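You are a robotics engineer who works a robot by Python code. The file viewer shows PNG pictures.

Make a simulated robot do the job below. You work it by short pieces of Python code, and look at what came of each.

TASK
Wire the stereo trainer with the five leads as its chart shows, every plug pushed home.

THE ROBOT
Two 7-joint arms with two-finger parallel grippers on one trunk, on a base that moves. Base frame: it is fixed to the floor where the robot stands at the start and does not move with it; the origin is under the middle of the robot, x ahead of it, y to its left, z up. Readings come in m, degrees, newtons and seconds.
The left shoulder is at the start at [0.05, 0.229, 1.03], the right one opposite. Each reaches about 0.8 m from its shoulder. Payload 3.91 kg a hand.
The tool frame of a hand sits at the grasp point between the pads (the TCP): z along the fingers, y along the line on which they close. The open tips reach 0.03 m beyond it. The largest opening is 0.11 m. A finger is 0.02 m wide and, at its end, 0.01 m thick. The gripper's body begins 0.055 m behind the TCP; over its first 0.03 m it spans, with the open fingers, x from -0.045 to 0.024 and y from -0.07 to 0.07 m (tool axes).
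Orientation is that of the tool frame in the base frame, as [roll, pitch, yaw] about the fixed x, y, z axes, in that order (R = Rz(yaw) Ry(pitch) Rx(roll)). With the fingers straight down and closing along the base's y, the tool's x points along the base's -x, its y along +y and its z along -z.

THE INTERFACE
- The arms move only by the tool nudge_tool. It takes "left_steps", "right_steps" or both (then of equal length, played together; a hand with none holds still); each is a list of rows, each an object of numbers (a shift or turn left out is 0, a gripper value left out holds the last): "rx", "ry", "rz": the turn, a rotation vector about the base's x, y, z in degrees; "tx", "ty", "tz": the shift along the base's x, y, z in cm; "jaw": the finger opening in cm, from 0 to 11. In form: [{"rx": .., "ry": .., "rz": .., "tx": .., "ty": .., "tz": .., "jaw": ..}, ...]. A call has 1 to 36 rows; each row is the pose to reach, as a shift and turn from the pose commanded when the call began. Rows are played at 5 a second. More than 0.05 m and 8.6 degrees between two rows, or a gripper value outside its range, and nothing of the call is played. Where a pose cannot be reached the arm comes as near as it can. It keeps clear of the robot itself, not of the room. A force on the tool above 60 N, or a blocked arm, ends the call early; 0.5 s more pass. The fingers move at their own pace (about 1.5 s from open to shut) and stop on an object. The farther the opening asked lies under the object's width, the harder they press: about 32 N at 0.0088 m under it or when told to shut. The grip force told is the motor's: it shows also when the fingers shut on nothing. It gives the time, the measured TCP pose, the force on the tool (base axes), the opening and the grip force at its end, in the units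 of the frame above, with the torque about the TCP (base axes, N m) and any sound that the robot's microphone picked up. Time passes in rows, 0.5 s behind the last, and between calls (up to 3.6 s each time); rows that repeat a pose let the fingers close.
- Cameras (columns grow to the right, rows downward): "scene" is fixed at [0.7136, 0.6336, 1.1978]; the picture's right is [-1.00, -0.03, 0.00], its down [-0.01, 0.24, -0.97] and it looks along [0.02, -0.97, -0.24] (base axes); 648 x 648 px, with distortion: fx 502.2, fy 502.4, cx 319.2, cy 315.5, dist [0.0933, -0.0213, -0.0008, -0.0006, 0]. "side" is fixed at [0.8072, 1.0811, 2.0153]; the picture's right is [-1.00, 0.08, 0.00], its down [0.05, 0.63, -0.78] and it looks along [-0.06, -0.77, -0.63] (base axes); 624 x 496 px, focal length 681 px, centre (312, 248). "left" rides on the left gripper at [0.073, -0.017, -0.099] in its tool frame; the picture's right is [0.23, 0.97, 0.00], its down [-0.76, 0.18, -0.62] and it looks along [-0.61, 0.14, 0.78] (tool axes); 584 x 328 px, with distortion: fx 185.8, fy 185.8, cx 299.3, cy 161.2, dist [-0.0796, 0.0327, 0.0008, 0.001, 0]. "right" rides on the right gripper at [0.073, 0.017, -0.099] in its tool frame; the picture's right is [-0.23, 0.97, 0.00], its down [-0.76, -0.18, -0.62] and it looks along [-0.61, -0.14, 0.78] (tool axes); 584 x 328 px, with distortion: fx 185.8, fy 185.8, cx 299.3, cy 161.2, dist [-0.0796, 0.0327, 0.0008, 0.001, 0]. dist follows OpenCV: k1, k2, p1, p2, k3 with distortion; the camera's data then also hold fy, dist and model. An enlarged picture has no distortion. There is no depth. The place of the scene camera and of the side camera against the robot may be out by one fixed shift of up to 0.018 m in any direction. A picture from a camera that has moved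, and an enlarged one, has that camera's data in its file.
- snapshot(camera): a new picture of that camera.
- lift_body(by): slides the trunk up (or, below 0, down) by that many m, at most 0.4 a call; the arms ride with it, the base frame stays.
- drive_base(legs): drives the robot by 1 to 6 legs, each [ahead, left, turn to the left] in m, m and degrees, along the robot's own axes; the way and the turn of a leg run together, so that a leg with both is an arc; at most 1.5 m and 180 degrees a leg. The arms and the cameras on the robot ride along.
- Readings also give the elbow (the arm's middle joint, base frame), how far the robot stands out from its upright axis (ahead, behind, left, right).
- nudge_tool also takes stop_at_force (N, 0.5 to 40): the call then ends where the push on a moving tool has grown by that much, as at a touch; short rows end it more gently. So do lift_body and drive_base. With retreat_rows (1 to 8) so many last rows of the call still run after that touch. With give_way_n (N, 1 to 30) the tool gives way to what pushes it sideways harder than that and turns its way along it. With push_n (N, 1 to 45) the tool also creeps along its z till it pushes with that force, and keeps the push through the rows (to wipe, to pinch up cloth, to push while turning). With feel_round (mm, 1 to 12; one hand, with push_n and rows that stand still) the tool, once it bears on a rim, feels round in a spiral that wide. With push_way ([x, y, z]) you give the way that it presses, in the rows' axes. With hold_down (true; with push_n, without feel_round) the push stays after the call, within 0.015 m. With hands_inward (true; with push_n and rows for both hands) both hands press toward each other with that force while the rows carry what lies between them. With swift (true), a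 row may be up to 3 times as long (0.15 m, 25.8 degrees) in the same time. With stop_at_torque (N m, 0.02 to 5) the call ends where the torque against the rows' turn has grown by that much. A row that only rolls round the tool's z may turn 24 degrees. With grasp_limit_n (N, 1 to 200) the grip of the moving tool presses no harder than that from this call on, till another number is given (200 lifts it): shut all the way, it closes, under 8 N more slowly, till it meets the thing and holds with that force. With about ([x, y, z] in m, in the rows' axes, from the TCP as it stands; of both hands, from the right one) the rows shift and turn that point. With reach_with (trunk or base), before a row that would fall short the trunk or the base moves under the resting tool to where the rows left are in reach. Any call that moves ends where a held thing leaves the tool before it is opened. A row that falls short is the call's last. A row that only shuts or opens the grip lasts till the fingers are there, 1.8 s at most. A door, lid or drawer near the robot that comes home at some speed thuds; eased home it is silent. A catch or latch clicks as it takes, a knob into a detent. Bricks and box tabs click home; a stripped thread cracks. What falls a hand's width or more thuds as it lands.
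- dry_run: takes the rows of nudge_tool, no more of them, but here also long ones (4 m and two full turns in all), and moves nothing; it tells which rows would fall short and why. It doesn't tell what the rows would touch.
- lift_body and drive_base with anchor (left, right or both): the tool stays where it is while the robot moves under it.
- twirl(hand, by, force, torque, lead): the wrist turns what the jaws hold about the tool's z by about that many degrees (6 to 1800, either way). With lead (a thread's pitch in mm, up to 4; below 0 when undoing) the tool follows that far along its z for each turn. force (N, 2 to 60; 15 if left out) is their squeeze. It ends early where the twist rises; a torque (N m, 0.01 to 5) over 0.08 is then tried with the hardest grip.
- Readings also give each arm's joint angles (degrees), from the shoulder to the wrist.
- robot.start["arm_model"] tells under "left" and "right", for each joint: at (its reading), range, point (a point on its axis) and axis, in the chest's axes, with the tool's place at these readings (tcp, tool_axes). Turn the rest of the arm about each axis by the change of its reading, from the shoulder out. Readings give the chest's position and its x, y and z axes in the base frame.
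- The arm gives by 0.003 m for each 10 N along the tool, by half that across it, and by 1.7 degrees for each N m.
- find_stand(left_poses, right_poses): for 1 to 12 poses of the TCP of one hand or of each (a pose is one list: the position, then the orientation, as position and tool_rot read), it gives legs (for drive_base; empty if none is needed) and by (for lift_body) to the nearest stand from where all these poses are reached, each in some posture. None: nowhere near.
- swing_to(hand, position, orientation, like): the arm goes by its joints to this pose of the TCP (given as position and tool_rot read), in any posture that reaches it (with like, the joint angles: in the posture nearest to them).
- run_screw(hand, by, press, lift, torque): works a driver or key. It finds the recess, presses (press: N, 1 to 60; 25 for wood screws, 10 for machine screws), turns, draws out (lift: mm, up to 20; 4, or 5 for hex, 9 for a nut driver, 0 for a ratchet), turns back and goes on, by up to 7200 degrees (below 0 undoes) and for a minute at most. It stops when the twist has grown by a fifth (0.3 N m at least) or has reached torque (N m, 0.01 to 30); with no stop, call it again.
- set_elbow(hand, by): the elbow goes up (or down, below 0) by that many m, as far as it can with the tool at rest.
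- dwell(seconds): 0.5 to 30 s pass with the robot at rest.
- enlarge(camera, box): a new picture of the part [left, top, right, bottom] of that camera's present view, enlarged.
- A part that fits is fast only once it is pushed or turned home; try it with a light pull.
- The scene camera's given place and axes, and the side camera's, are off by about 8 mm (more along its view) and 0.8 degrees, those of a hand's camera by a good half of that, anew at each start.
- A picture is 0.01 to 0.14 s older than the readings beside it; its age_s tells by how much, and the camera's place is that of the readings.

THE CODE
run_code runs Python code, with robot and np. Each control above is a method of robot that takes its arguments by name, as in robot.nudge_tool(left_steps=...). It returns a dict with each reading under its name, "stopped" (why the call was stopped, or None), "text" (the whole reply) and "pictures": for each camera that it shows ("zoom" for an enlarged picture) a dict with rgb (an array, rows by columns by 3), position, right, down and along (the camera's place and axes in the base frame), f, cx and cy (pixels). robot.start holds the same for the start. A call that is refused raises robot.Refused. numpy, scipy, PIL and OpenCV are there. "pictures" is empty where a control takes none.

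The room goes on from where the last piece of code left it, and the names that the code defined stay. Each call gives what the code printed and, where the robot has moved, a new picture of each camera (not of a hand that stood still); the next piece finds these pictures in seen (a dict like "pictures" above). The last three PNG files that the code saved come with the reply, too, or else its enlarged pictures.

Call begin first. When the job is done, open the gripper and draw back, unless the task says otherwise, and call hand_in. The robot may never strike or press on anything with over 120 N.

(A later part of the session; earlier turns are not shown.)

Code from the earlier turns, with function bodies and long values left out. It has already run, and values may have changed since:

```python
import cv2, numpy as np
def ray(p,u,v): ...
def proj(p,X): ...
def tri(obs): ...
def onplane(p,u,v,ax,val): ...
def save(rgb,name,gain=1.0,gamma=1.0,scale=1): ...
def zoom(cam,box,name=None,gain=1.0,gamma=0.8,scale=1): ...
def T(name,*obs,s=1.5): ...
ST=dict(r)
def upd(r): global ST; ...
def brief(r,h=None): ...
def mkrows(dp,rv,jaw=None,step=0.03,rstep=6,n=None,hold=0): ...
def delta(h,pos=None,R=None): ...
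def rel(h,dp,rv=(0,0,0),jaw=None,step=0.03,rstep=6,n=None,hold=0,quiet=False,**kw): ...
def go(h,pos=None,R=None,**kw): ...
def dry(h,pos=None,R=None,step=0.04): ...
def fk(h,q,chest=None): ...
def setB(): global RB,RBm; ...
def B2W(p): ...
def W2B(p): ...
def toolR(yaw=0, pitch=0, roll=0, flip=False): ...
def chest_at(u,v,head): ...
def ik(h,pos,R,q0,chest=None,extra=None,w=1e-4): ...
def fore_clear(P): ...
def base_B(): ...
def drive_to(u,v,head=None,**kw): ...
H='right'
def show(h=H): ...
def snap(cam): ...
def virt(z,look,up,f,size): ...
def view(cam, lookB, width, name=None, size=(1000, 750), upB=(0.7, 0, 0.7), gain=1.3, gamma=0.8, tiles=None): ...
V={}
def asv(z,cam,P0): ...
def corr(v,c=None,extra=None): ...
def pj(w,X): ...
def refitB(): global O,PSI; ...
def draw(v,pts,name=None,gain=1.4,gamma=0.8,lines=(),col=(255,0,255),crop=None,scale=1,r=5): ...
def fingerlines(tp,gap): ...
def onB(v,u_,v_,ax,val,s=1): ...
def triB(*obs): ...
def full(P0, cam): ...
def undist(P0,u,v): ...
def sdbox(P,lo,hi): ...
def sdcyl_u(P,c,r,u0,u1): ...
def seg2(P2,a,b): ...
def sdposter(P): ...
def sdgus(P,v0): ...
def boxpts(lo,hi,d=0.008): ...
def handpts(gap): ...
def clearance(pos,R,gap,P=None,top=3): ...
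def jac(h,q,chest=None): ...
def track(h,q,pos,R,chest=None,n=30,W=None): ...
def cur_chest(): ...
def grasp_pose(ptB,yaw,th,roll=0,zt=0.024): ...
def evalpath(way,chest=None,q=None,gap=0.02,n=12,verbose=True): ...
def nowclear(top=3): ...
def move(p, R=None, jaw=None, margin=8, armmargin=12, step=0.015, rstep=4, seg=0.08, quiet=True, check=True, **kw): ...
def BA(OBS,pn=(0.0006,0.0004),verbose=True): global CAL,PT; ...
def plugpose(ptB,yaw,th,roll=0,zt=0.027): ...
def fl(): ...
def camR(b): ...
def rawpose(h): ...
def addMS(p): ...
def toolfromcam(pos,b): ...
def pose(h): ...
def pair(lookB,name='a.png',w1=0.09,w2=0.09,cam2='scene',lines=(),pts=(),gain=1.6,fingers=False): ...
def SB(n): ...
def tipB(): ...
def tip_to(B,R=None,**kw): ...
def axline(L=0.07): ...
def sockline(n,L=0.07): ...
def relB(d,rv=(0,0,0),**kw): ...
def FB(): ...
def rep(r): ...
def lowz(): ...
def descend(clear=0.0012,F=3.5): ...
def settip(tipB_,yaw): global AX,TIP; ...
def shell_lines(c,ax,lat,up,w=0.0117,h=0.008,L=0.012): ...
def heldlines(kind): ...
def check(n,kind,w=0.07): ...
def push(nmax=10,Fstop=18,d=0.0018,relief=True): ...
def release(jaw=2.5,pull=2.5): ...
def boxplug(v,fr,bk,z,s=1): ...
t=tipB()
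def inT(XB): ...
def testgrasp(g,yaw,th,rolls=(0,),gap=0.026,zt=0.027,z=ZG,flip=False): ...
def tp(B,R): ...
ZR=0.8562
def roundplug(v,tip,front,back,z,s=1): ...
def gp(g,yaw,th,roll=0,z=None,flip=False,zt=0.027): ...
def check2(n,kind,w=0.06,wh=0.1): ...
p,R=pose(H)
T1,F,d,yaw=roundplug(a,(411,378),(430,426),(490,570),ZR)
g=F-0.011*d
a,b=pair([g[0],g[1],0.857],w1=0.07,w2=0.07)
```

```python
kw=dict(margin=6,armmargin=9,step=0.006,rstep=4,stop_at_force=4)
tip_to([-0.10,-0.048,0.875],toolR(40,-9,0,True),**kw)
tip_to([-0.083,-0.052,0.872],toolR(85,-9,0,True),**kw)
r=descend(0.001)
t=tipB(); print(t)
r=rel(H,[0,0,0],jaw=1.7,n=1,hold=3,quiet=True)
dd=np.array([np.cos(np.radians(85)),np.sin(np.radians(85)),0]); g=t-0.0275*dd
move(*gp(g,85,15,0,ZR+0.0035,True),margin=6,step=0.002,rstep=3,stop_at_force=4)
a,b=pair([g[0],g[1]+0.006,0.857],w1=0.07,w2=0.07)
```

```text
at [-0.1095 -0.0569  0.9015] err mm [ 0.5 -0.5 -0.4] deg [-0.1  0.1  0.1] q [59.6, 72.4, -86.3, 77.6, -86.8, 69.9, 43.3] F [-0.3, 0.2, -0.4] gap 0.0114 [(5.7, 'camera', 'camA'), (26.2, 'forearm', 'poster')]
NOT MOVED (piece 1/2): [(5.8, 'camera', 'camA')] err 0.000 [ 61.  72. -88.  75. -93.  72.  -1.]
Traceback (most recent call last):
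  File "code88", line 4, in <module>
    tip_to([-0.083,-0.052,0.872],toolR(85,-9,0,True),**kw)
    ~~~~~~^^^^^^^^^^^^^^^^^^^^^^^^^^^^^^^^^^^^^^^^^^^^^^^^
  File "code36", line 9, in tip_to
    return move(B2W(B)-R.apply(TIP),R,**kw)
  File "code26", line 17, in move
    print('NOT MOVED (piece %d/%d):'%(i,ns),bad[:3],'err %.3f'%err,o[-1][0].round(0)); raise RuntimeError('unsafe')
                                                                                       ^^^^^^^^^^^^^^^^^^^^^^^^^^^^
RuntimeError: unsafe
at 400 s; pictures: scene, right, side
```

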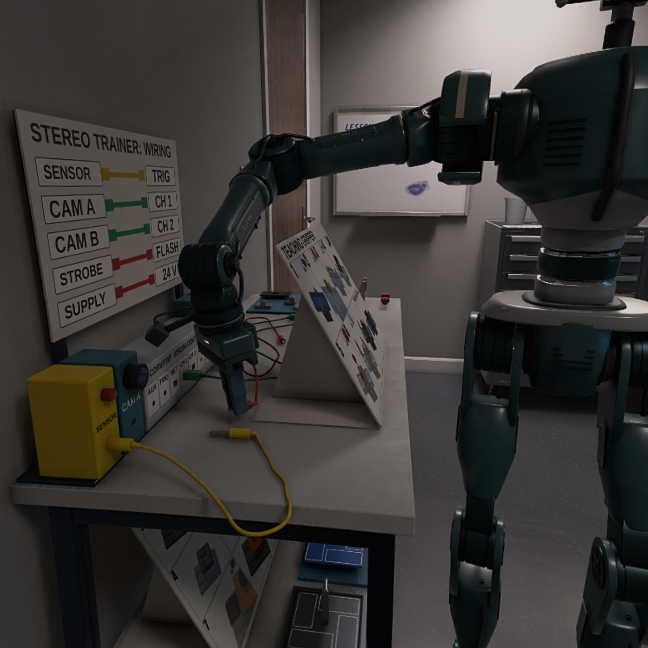

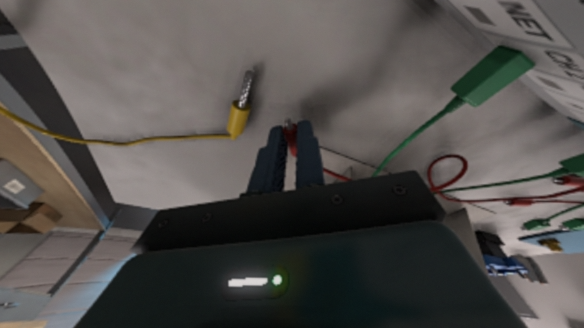

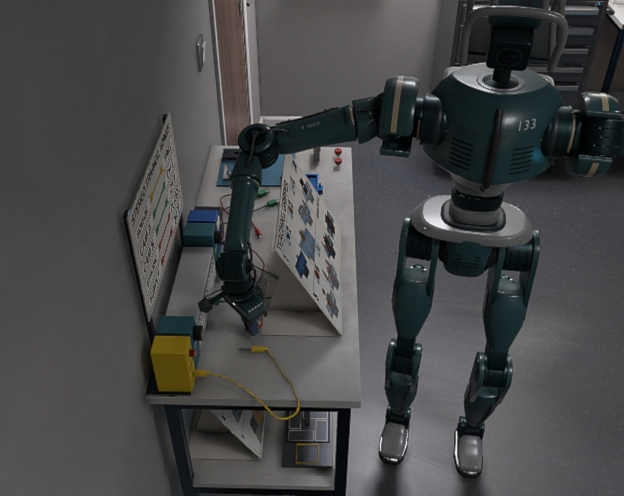

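```python
tip_to([-0.103,-0.05,0.877],toolR(62,-7,0,True),**dict(kw,margin=4))
tip_to([-0.085,-0.052,0.872],toolR(87,-9,0,True),**kw)
r=descend(0.001)
t=tipB(); print(t)
r=rel(H,[0,0,0],jaw=1.7,n=1,hold=3,quiet=True)
dd=np.array([np.cos(np.radians(87)),np.sin(np.radians(87)),0]); g=t-0.0275*dd
move(*gp(g,87,15,0,ZR+0.0035,True),margin=6,step=0.002,rstep=3,stop_at_force=4)
a,b=pair([g[0],g[1]+0.006,0.857],w1=0.07,w2=0.07)
```

```text
at [-0.109  -0.0642  0.9023] err mm [ 0.6 -1.9 -1.2] deg [-0.1 -0.2  0.4] q [59.4, 73.6, -86.4, 81.4, -91.9, 69.6, 25.4] F [0.6, -0.4, -0.1] gap 0.0114 [(20.1, 'forearm', 'poster'), (22.9, 'camera', 'camA')]
at [-0.087  -0.0621  0.8982] err mm [-1.4  3.  -0.8] deg [-0.1  0.1 -0.2] q [59.7, 71.1, -86.3, 75.5, -93.5, 72.5, -1.6] F [-0.8, -0.6, 0.9] gap 0.0114 [(26.0, 'forearm', 'poster'), (27.7, 'camera', 'camA')]
low 0.8524 F [0.5 0.4 0.5] tcp [-0.0881 -0.0634  0.8836] [(21.0, 'forearm', 'poster')]
[-0.0874 -0.0503  0.8567]
at [-0.0887 -0.0836  0.8858] err mm [0.5 1.2 0. ] deg [-0.1  0.2  0. ] q [49.4, 85.5, -87.0, 91.8, -95.1, 37.8, 1.3] F [0.5, 0.0, 0.4] gap 0.0173 [(25.6, 'body', 'gusN'), (26.2, 'forearm', 'poster')]
at 409 s; pictures: scene, right, side, a.png
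```

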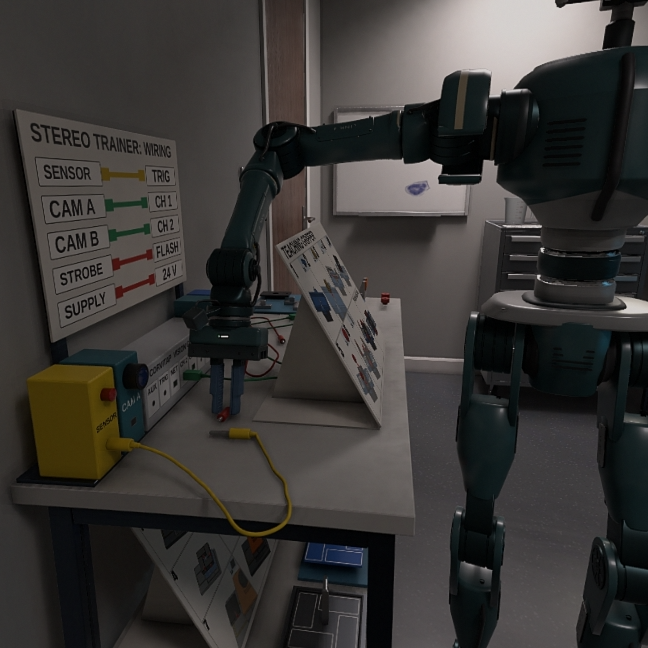

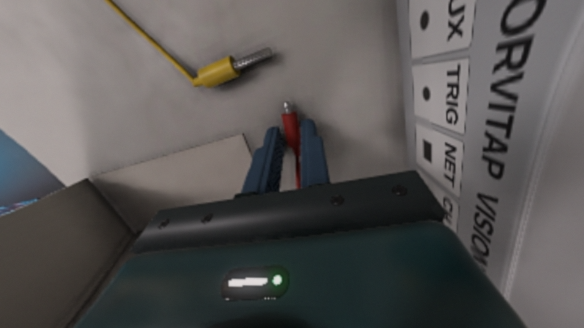

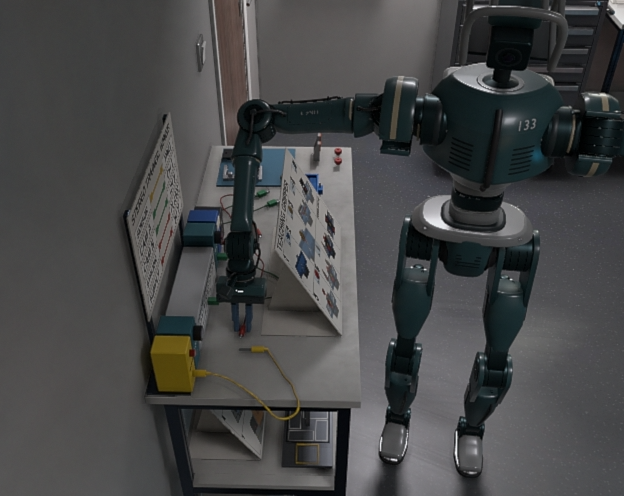

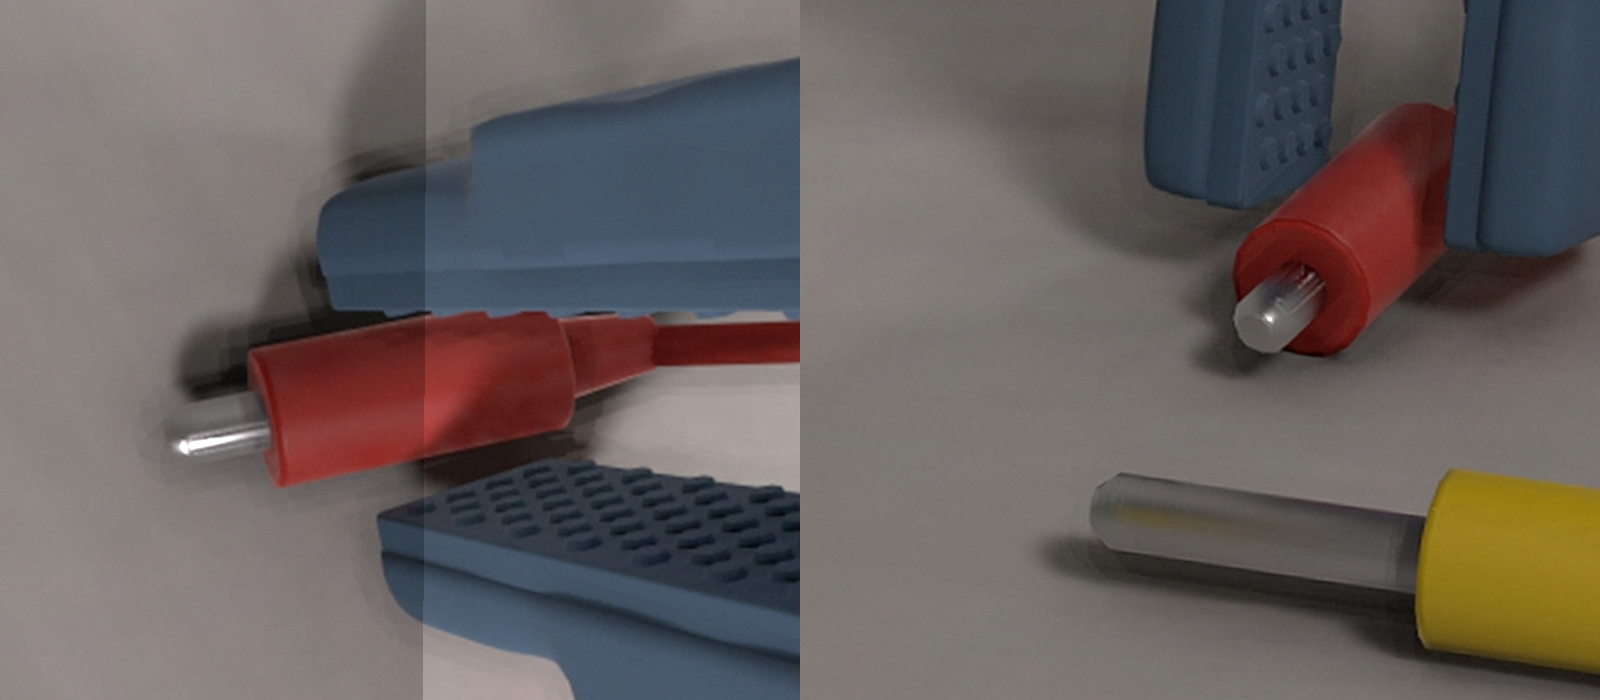

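```python
print(triB((a,168,434),(b,463,325)))
r=descend(0.0005)
r=rel(H,[0,0,0],jaw=0,n=1,hold=3,quiet=True); print(ST[H+'_finger_gap'],ST[H+'_gripper_force'],FB())
a,b=pair([g[0],g[1]+0.006,0.857],w1=0.07,w2=0.07)
```

```text
(array([-0.0864, -0.051 ,  0.8567]), [1.2, 1.2])
low 0.8504 F [1.4 1.  2.1] tcp [-0.0875 -0.0836  0.8821] [(26.0, 'body', 'gusN')]
0.0115 32.4 [ 2.4 -0.9  3.5]
at 412 s; pictures: scene, right, side, a.png
```

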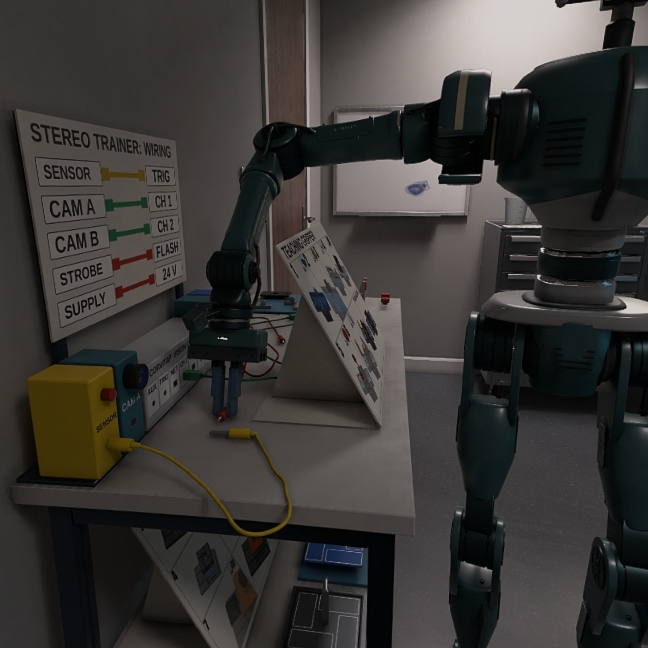

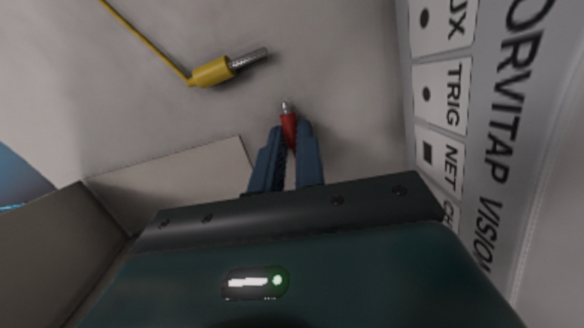

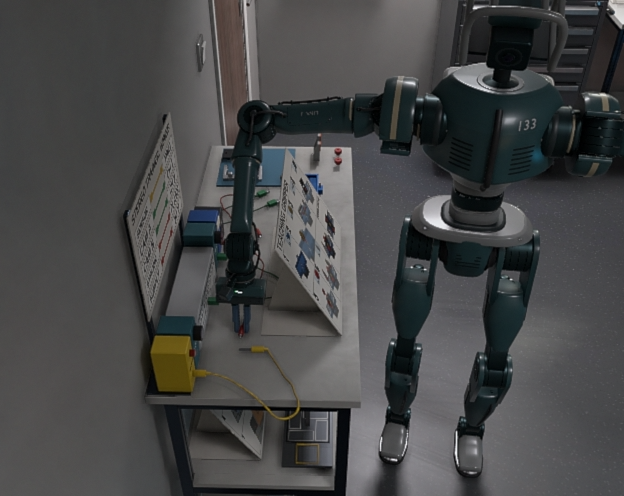

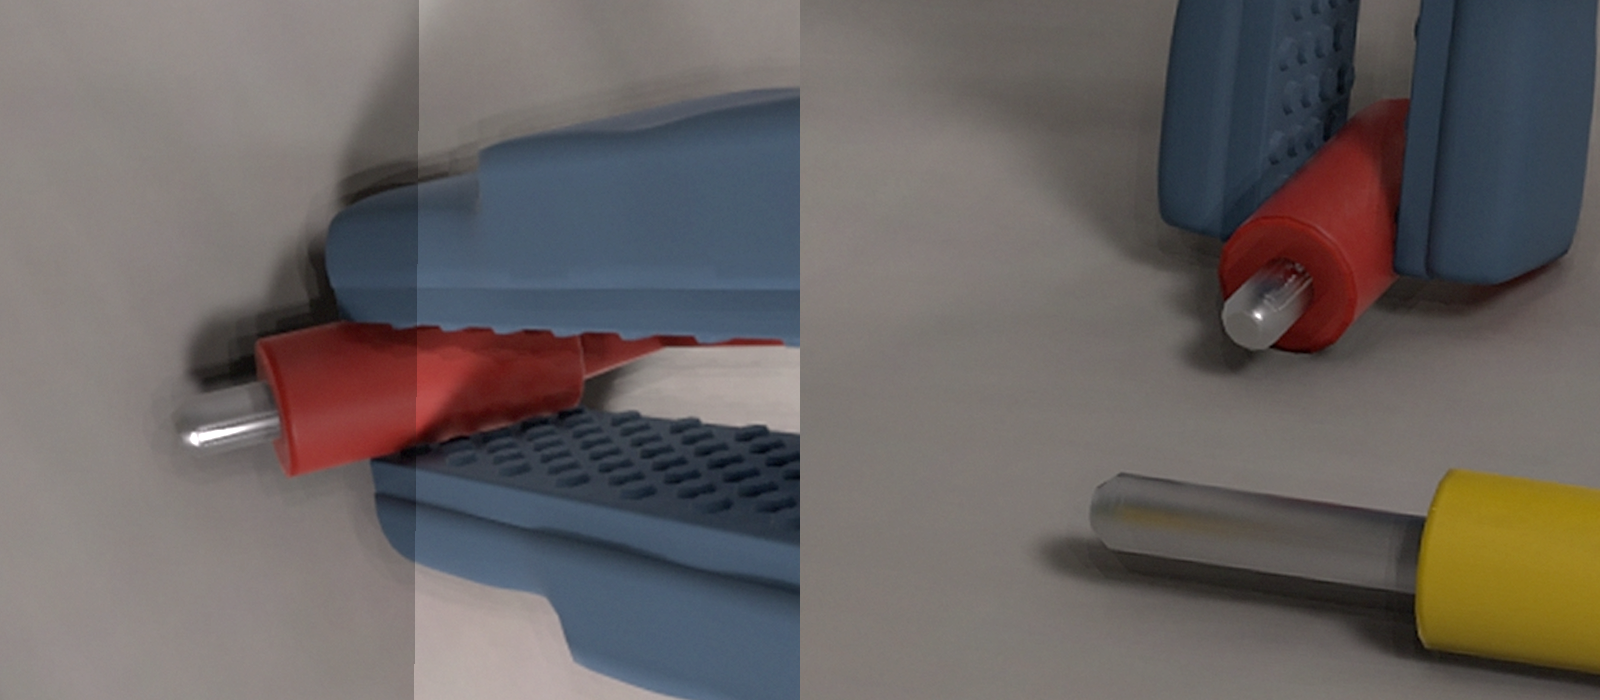

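```python
X,e=triB((a,180,427),(b,449,322)); print(X,e)
settip(np.r_[X[:2],ZR+0.0005],87)
kw=dict(margin=6,armmargin=9,step=0.008,rstep=4,stop_at_force=3.5)
tip_to([-0.08,-0.06,0.945],toolR(80,12,0,True),**kw)
tip_to([-0.05,-0.17,0.96],toolR(35,10,0,True),**kw)
tip_to([-0.025,-0.245,0.94],toolR(0,12,0,True),**kw)
b=view('side',[-0.09,-0.25,0.88],0.3,'b.png',size=(800,800),upB=(0,-1,0.5),gain=1.5)
```

```text
[-0.0855 -0.0519  0.8566] [0.5, 0.5]
TIP [0.0254 0.0002 0.0329]
pitch in hand 165.07019481168143
at [-0.0851 -0.0918  0.972 ] err mm [ 0.4 -0.6  0.2] deg [-0.1  0.1  0.2] q [54.5, 93.7, -79.2, 100.5, -94.3, 53.6, 8.6] F [-0.2, 0.2, -0.6] gap 0.0115 [(38.4, 'wrist', 'poster'), (39.3, 'body', 'gusN')]
at [-0.0748 -0.1886  0.9872] err mm [ 0.4 -1.  -0.7] deg [ 0.2  0.2 -0. ] q [54.0, 108.3, -84.3, 112.8, -100.2, 53.1, 55.8] F [0.0, -0.4, -0.5] gap 0.0115 [(38.9, 'wrist', 'poster'), (41.9, 'body', 'poster')]
at [-0.0548 -0.244   0.9675] err mm [1.9 1.  0.6] deg [0.  0.  0.3] q [54.7, 111.2, -92.2, 112.6, -107.0, 51.9, 91.0] F [-1.2, 0.6, -0.3] gap 0.0115 [(34.1, 'wrist', 'poster'), (38.7, 'fingers', 'ctrl')]
at 425 s; pictures: scene, right, side, b.png
```

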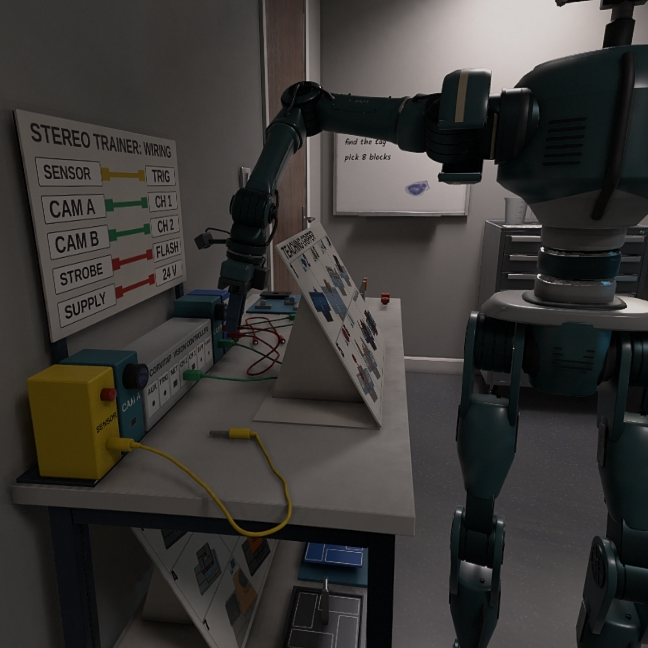

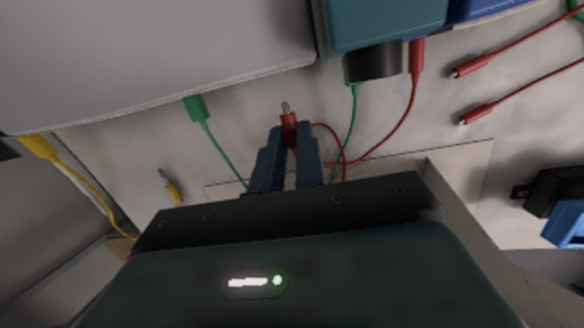

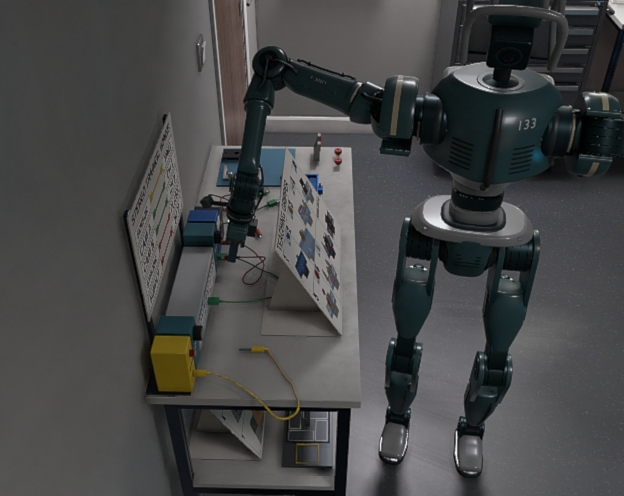

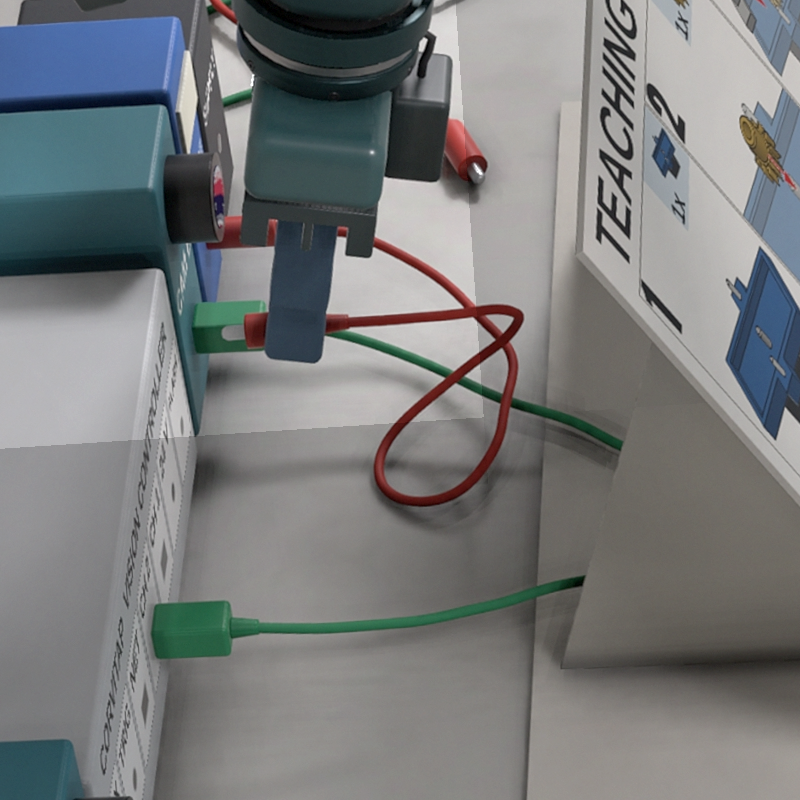

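```python
tip_to(SB('FLASH')+[-0.012,0,0.015],toolR(0,15,0,True),**kw)
tip_to(SB('FLASH')+[-0.006,0,0],toolR(0,15,0,True),**dict(kw,step=0.004))
a,b,c=check2('FLASH','r')
```

```text
at [-0.0466 -0.2514  0.9294] err mm [-1.6 -0.6 -0.6] deg [ 0.3 -0.  -0. ] q [52.5, 107.2, -97.3, 109.5, -115.7, 45.7, 98.6] F [-0.4, 0.1, 0.3] gap 0.0115 [(25.2, 'wrist', 'poster'), (25.7, 'body', 'camB')]
at [-0.0379 -0.2503  0.9163] err mm [1.1 0.4 1.3] deg [-0.2 -0.2 -0. ] q [51.8, 104.8, -98.4, 106.1, -115.6, 44.0, 98.3] F [-0.2, 0.6, -0.5] gap 0.0115 [(11.8, 'body', 'camB'), (20.4, 'fingers', 'ctrl')]
tip-socket mm [-4.8  0.3  1.4]
at 428 s; pictures: scene, right, side, a.png, b.png
```

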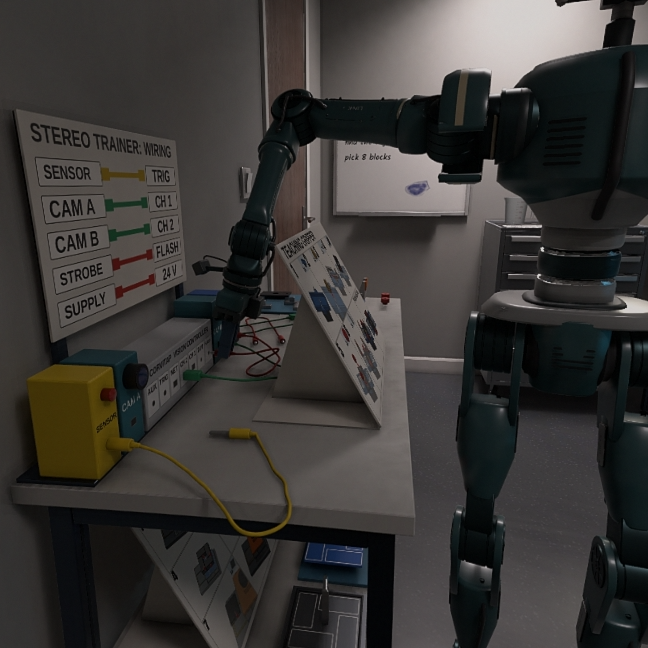

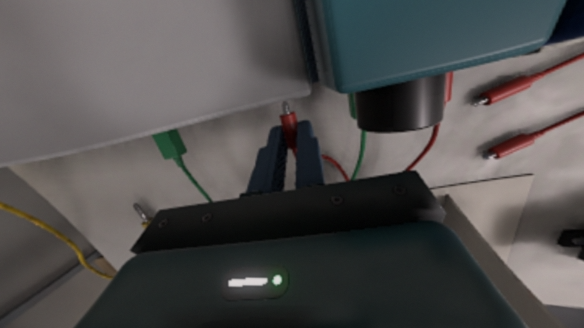

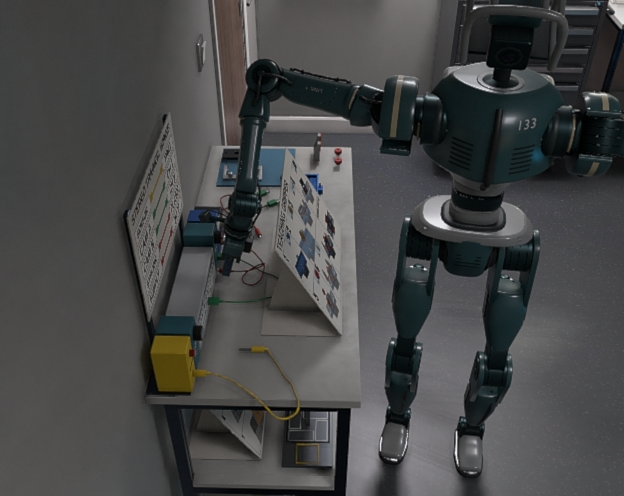

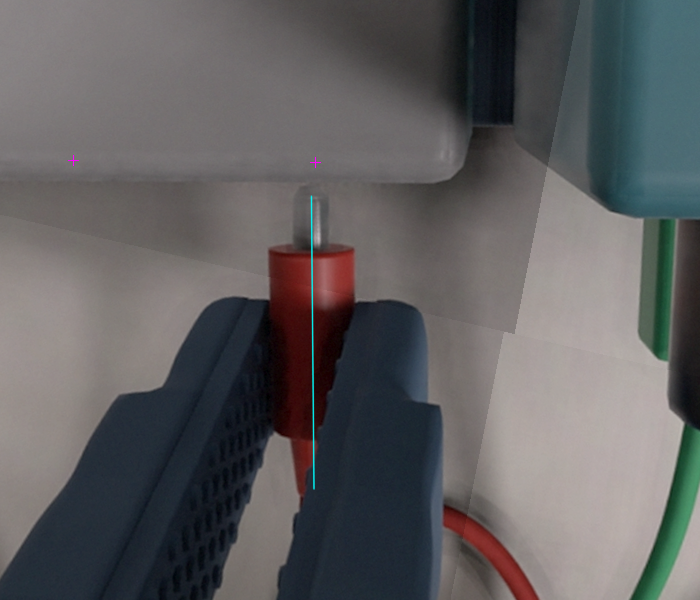

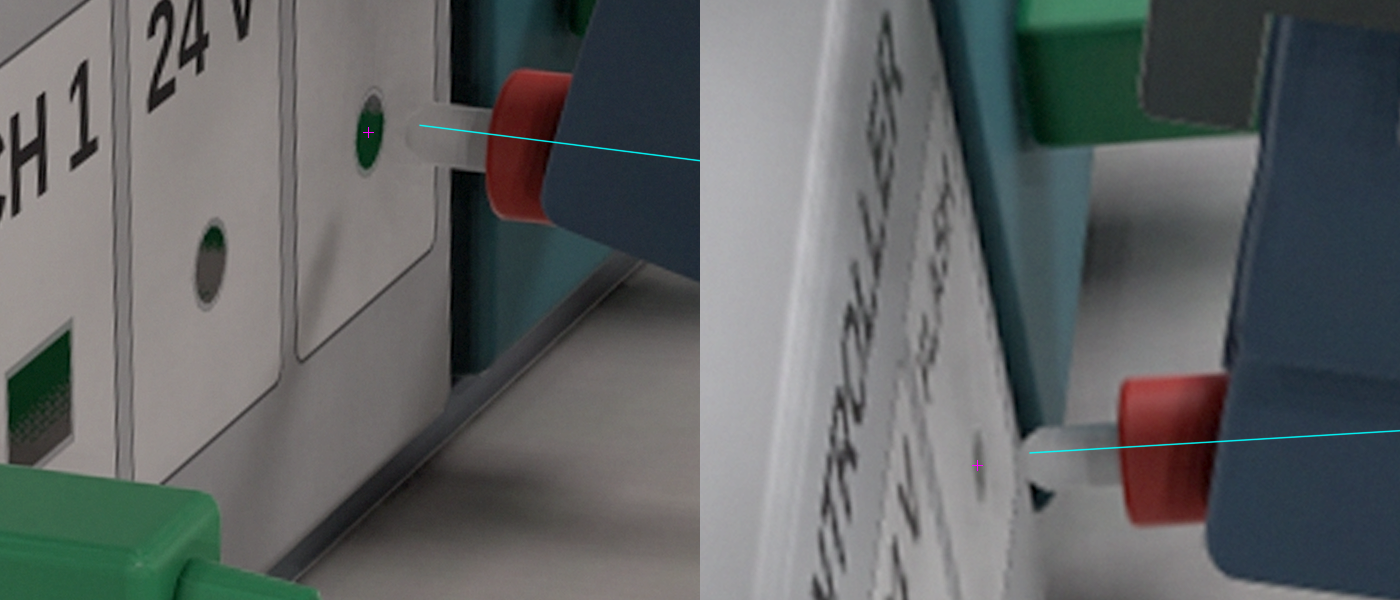

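```python
def enter(dv,dz,L=0.008):
    r=relB([0.0,dv,dz],n=2,hold=1,quiet=True); rep(r)
    r=relB([L,0,0],n=int(L/0.0008),stop_at_force=5,quiet=True); rep(r)
enter(-0.0002,-0.0007)
if tipB()[0]>0.0: print(push(12,d=0.002)); print(nowclear())
b=view('scene',SB('FLASH')+[-0.015,0,0.02],0.1,size=(900,800),upB=(0,0,1)); draw(b,[],'a.png',gain=1.7)
```

```text
tip [-0.0066 -0.2494  0.8894] F [-0.1  0.5  0.2] gap 0.0115 []
tip [ 0.0016 -0.2513  0.8908] F [-3.9 -1.2 -0.5] gap 0.0115 []
tip [ 0.0023 -0.2506  0.89  ] F [-4.3 -3.1 -2.2] gap 0.0115 []
tip [ 0.0034 -0.2504  0.8909] F [-6.4 -1.8  3.7] gap 0.0115 []
tip [ 0.0041 -0.2509  0.8893] F [-10.7  -3.4   3.3] gap 0.0115 []
tip [ 0.0059 -0.2509  0.8912] F [-9.1 -1.1  1.8] gap 0.0115 []
tip [ 0.0088 -0.2508  0.8902] F [-8.8 -2.   2.9] gap 0.0115 ['heard: snap']
tip [ 0.0086 -0.2521  0.8901] F [-11.   -1.9   0.8] gap 0.0115 []
tip [ 0.0085 -0.2517  0.89  ] F [-14.   -4.3   4.3] gap 0.0115 []
tip [ 0.009  -0.2509  0.8903] F [-17.   -2.5   1.5] gap 0.0115 []
tip [ 0.0097 -0.2505  0.8905] F [-23.7  -3.5   3.1] gap 0.0115 []
True
[(3.2, 'body', 'camB'), (5.9, 'fingers', 'ctrl'), (14.7, 'fingers', 'camB')]
at 440 s; pictures: scene, right, side, a.png
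```

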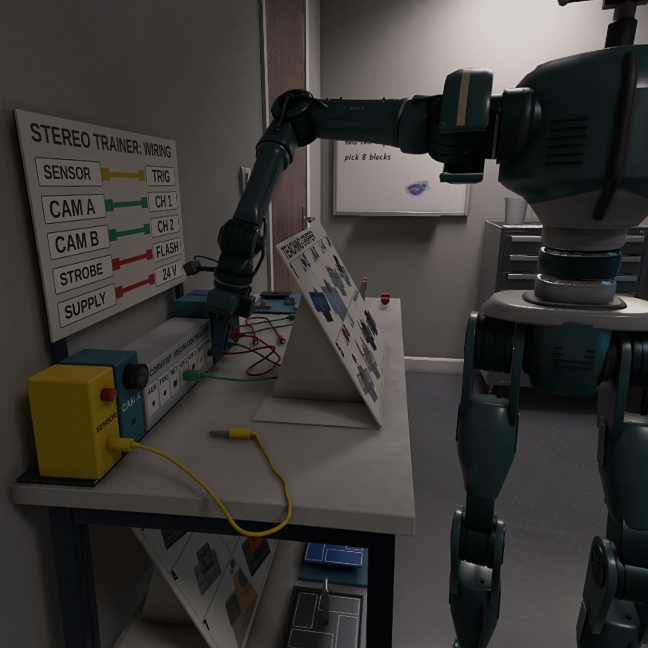

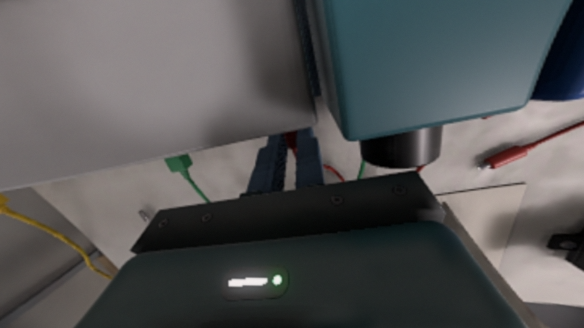

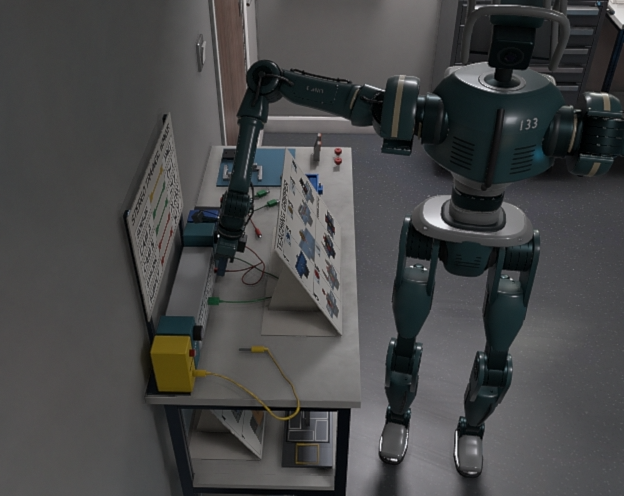

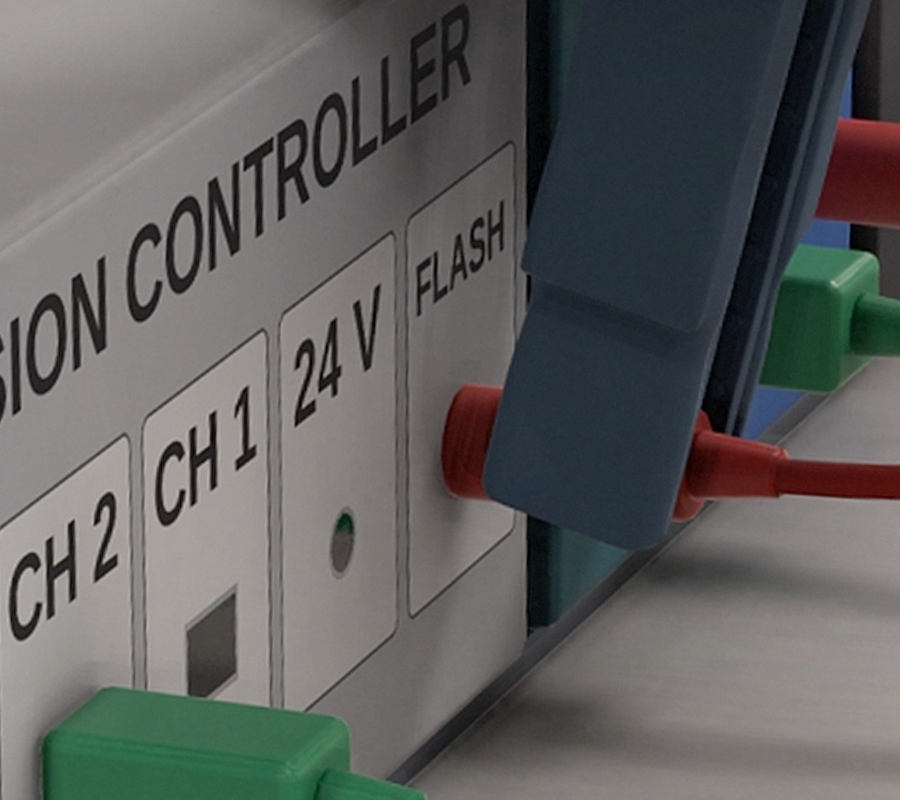

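```python
release(jaw=2.2)
p,R=pose(H)
move(p+RBm@[-0.010,0,0.028],R,margin=0,armmargin=9,step=0.005,stop_at_force=5)
move(*gp([-0.055,-0.24,0.98],0,5,0,None,True),margin=5)
move(*gp([-0.07,-0.23,1.14],60,0,0,None,True),step=0.02,jaw=8)
r=drive_to(-0.664,-0.68); show()
move(*gp([-0.07,-0.60,1.07],90,0,0,None,True),step=0.02)
V['far2']=view('right',[-0.06,-0.54,0.855],0.36,'a.png',size=(1200,1000),upB=(1,0,0),gain=1.3)
```

```text
tip [ 0.0089 -0.2503  0.8919] F [-11.2  -0.5  -0.6] gap 0.0115 []
tip [ 0.0076 -0.2508  0.8896] F [-4.1 -0.3  1.1] gap 0.0115 []
tip [ 0.0093 -0.2509  0.8905] F [1.7 1.8 2. ] gap 0.0115 []
tip [ 0.0093 -0.251   0.8905] F [4.5 2.8 0.1] gap 0.0115 []
moved under pull mm -0.4
tip [ 0.0093 -0.251   0.8905] F [1.8 3.  0.2] gap 0.0115 []
tip [ 0.0085 -0.2524  0.8899] F [-0.3 -0.2  0. ] gap 0.0225 []
at [-0.034  -0.2518  0.9444] err mm [0.5 0.7 1.2] deg [ 0.1 -0.1  0.1] q [54.1, 108.6, -96.2, 108.0, -111.6, 47.2, 93.0] F [-0.3, 0.4, 0.6] gap 0.0225 [(16.1, 'fingers', 'camB'), (16.6, 'fingers', 'ctrl')]
at [-0.0585 -0.2388  1.0074] err mm [-1.2  1.2  0.5] deg [-0.4  0.   0.1] q [56.6, 113.6, -85.8, 110.6, -92.3, 59.9, 79.6] F [0.5, 0.9, 0.7] gap 0.0225 [(46.3, 'fingers', 'camB'), (47.4, 'camera', 'chart')]
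at [-0.0695 -0.2318  1.1669] err mm [ 0.5 -1.8 -0.1] deg [ 0.1  0.1 -0.2] q [63.7, 119.2, -61.9, 109.5, -76.5, 90.2, 14.0] F [-0.7, 0.0, 0.5] gap 0.0798 [(55.9, 'fingers', 'poster'), (72.6, 'camera', 'chart')]
base [-0.664 -0.687 80.437] stopped None
tcpB [-0.071  -0.5545  1.1672] elbB [-0.175 -0.836  1.352] wristB [-0.073 -0.554  1.359] poster clear 0.283 chestB [-0.665 -0.685  1.283]
at [-0.0708 -0.6012  1.0969] err mm [-0.8 -1.2 -0.1] deg [ 0.1 -0.4  0.1] q [66.0, 126.3, -79.0, 114.5, -80.9, 76.3, -21.2] F [0.4, -0.3, 0.4] gap 0.0798 [(102.3, 'body', 'poster'), (109.0, 'fingers', 'poster')]
at 459 s; pictures: scene, right, left, side, a.png
```

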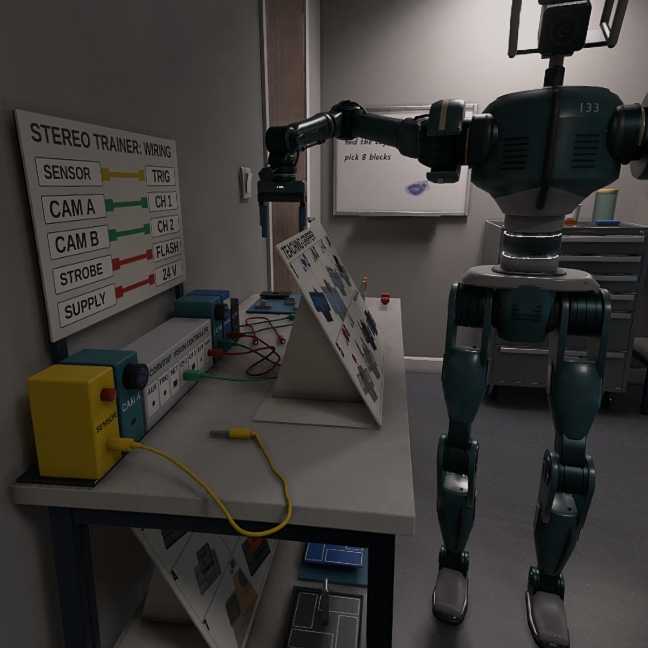

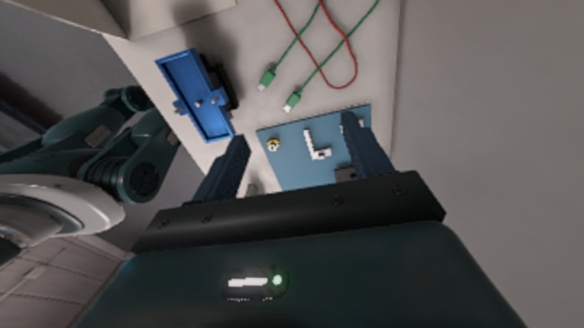

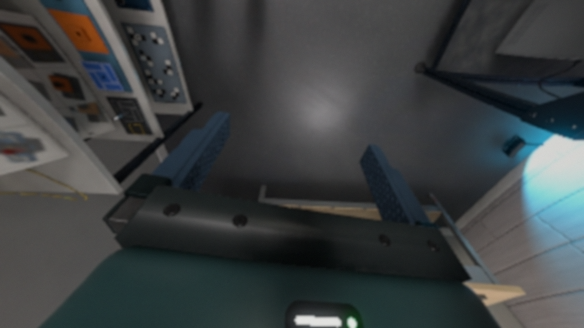

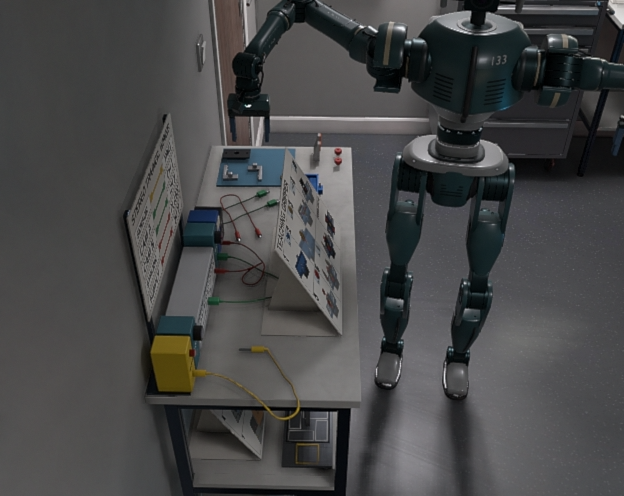

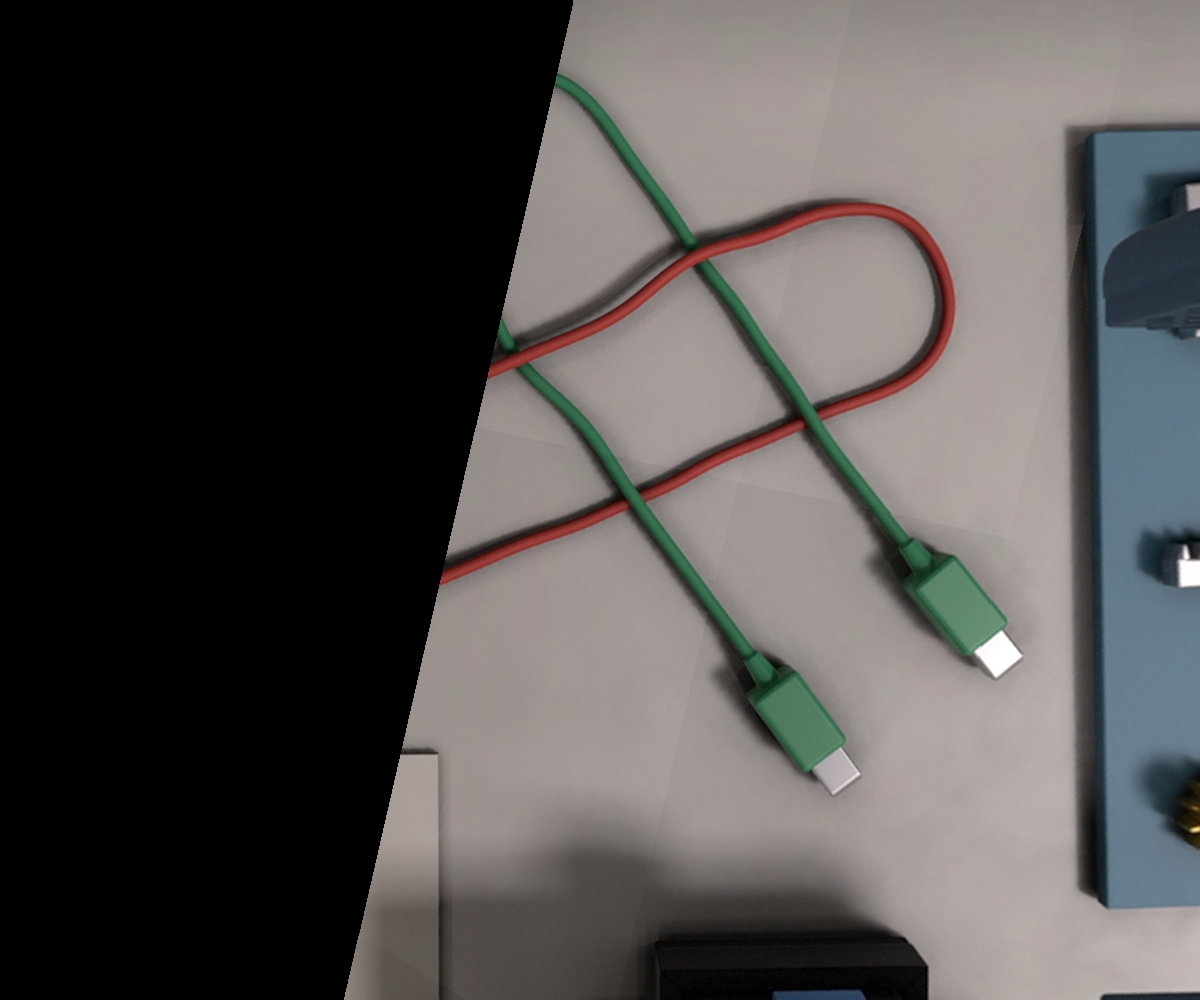

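```python
move(*gp([-0.07,-0.50,1.10],90,0,0,None,True),step=0.02,jaw=11)
V['far3']=view('right',[-0.09,-0.56,0.855],0.5,'a.png',size=(1300,1100),upB=(1,0,0),gain=1.3)
v=V['far2']
Fa,da,ya=boxplug(v,[(845,742),(806,771)],[(793,668),(753,698)],0.8635)
Fb,db,yb=boxplug(v,[(1008,624),(968,654)],[(953,557),(913,587)],0.8635)
for n,q,z in[('plate c1',(1090,133),0.856),('plate c2',(1105,905),0.856),('black1',(660,942),0.87),('black2',(925,950),0.87),('redU',(950,300),0.852)]: print(n,onB(v,*q,2,z))
```

```text
at [-0.0693 -0.5007  1.1266] err mm [ 0.7 -0.7 -0.4] deg [-0.   0.2  0. ] q [63.3, 108.4, -64.5, 105.7, -82.0, 87.8, -10.7] F [-0.4, 0.5, -0.4] gap 0.1097 [(32.8, 'fingers', 'poster'), (76.4, 'body', 'poster')]
front [-0.1329 -0.6045  0.8635] back [-0.1105 -0.5886  0.8635] len 0.0274 w 0.0146 yaw -144.6
front [-0.0978 -0.6537  0.8635] back [-0.0774 -0.6369  0.8635] len 0.0264 w 0.0151 yaw -140.5
plate c1 [ 0.056  -0.6873  0.856 ]
plate c2 [-0.1821 -0.6936  0.856 ]
black1 [-0.1857 -0.5539  0.87  ]
black2 [-0.1894 -0.6328  0.87  ]
redU [ 0.0057 -0.6456  0.852 ]
at 461 s; pictures: scene, right, side, a.png
```

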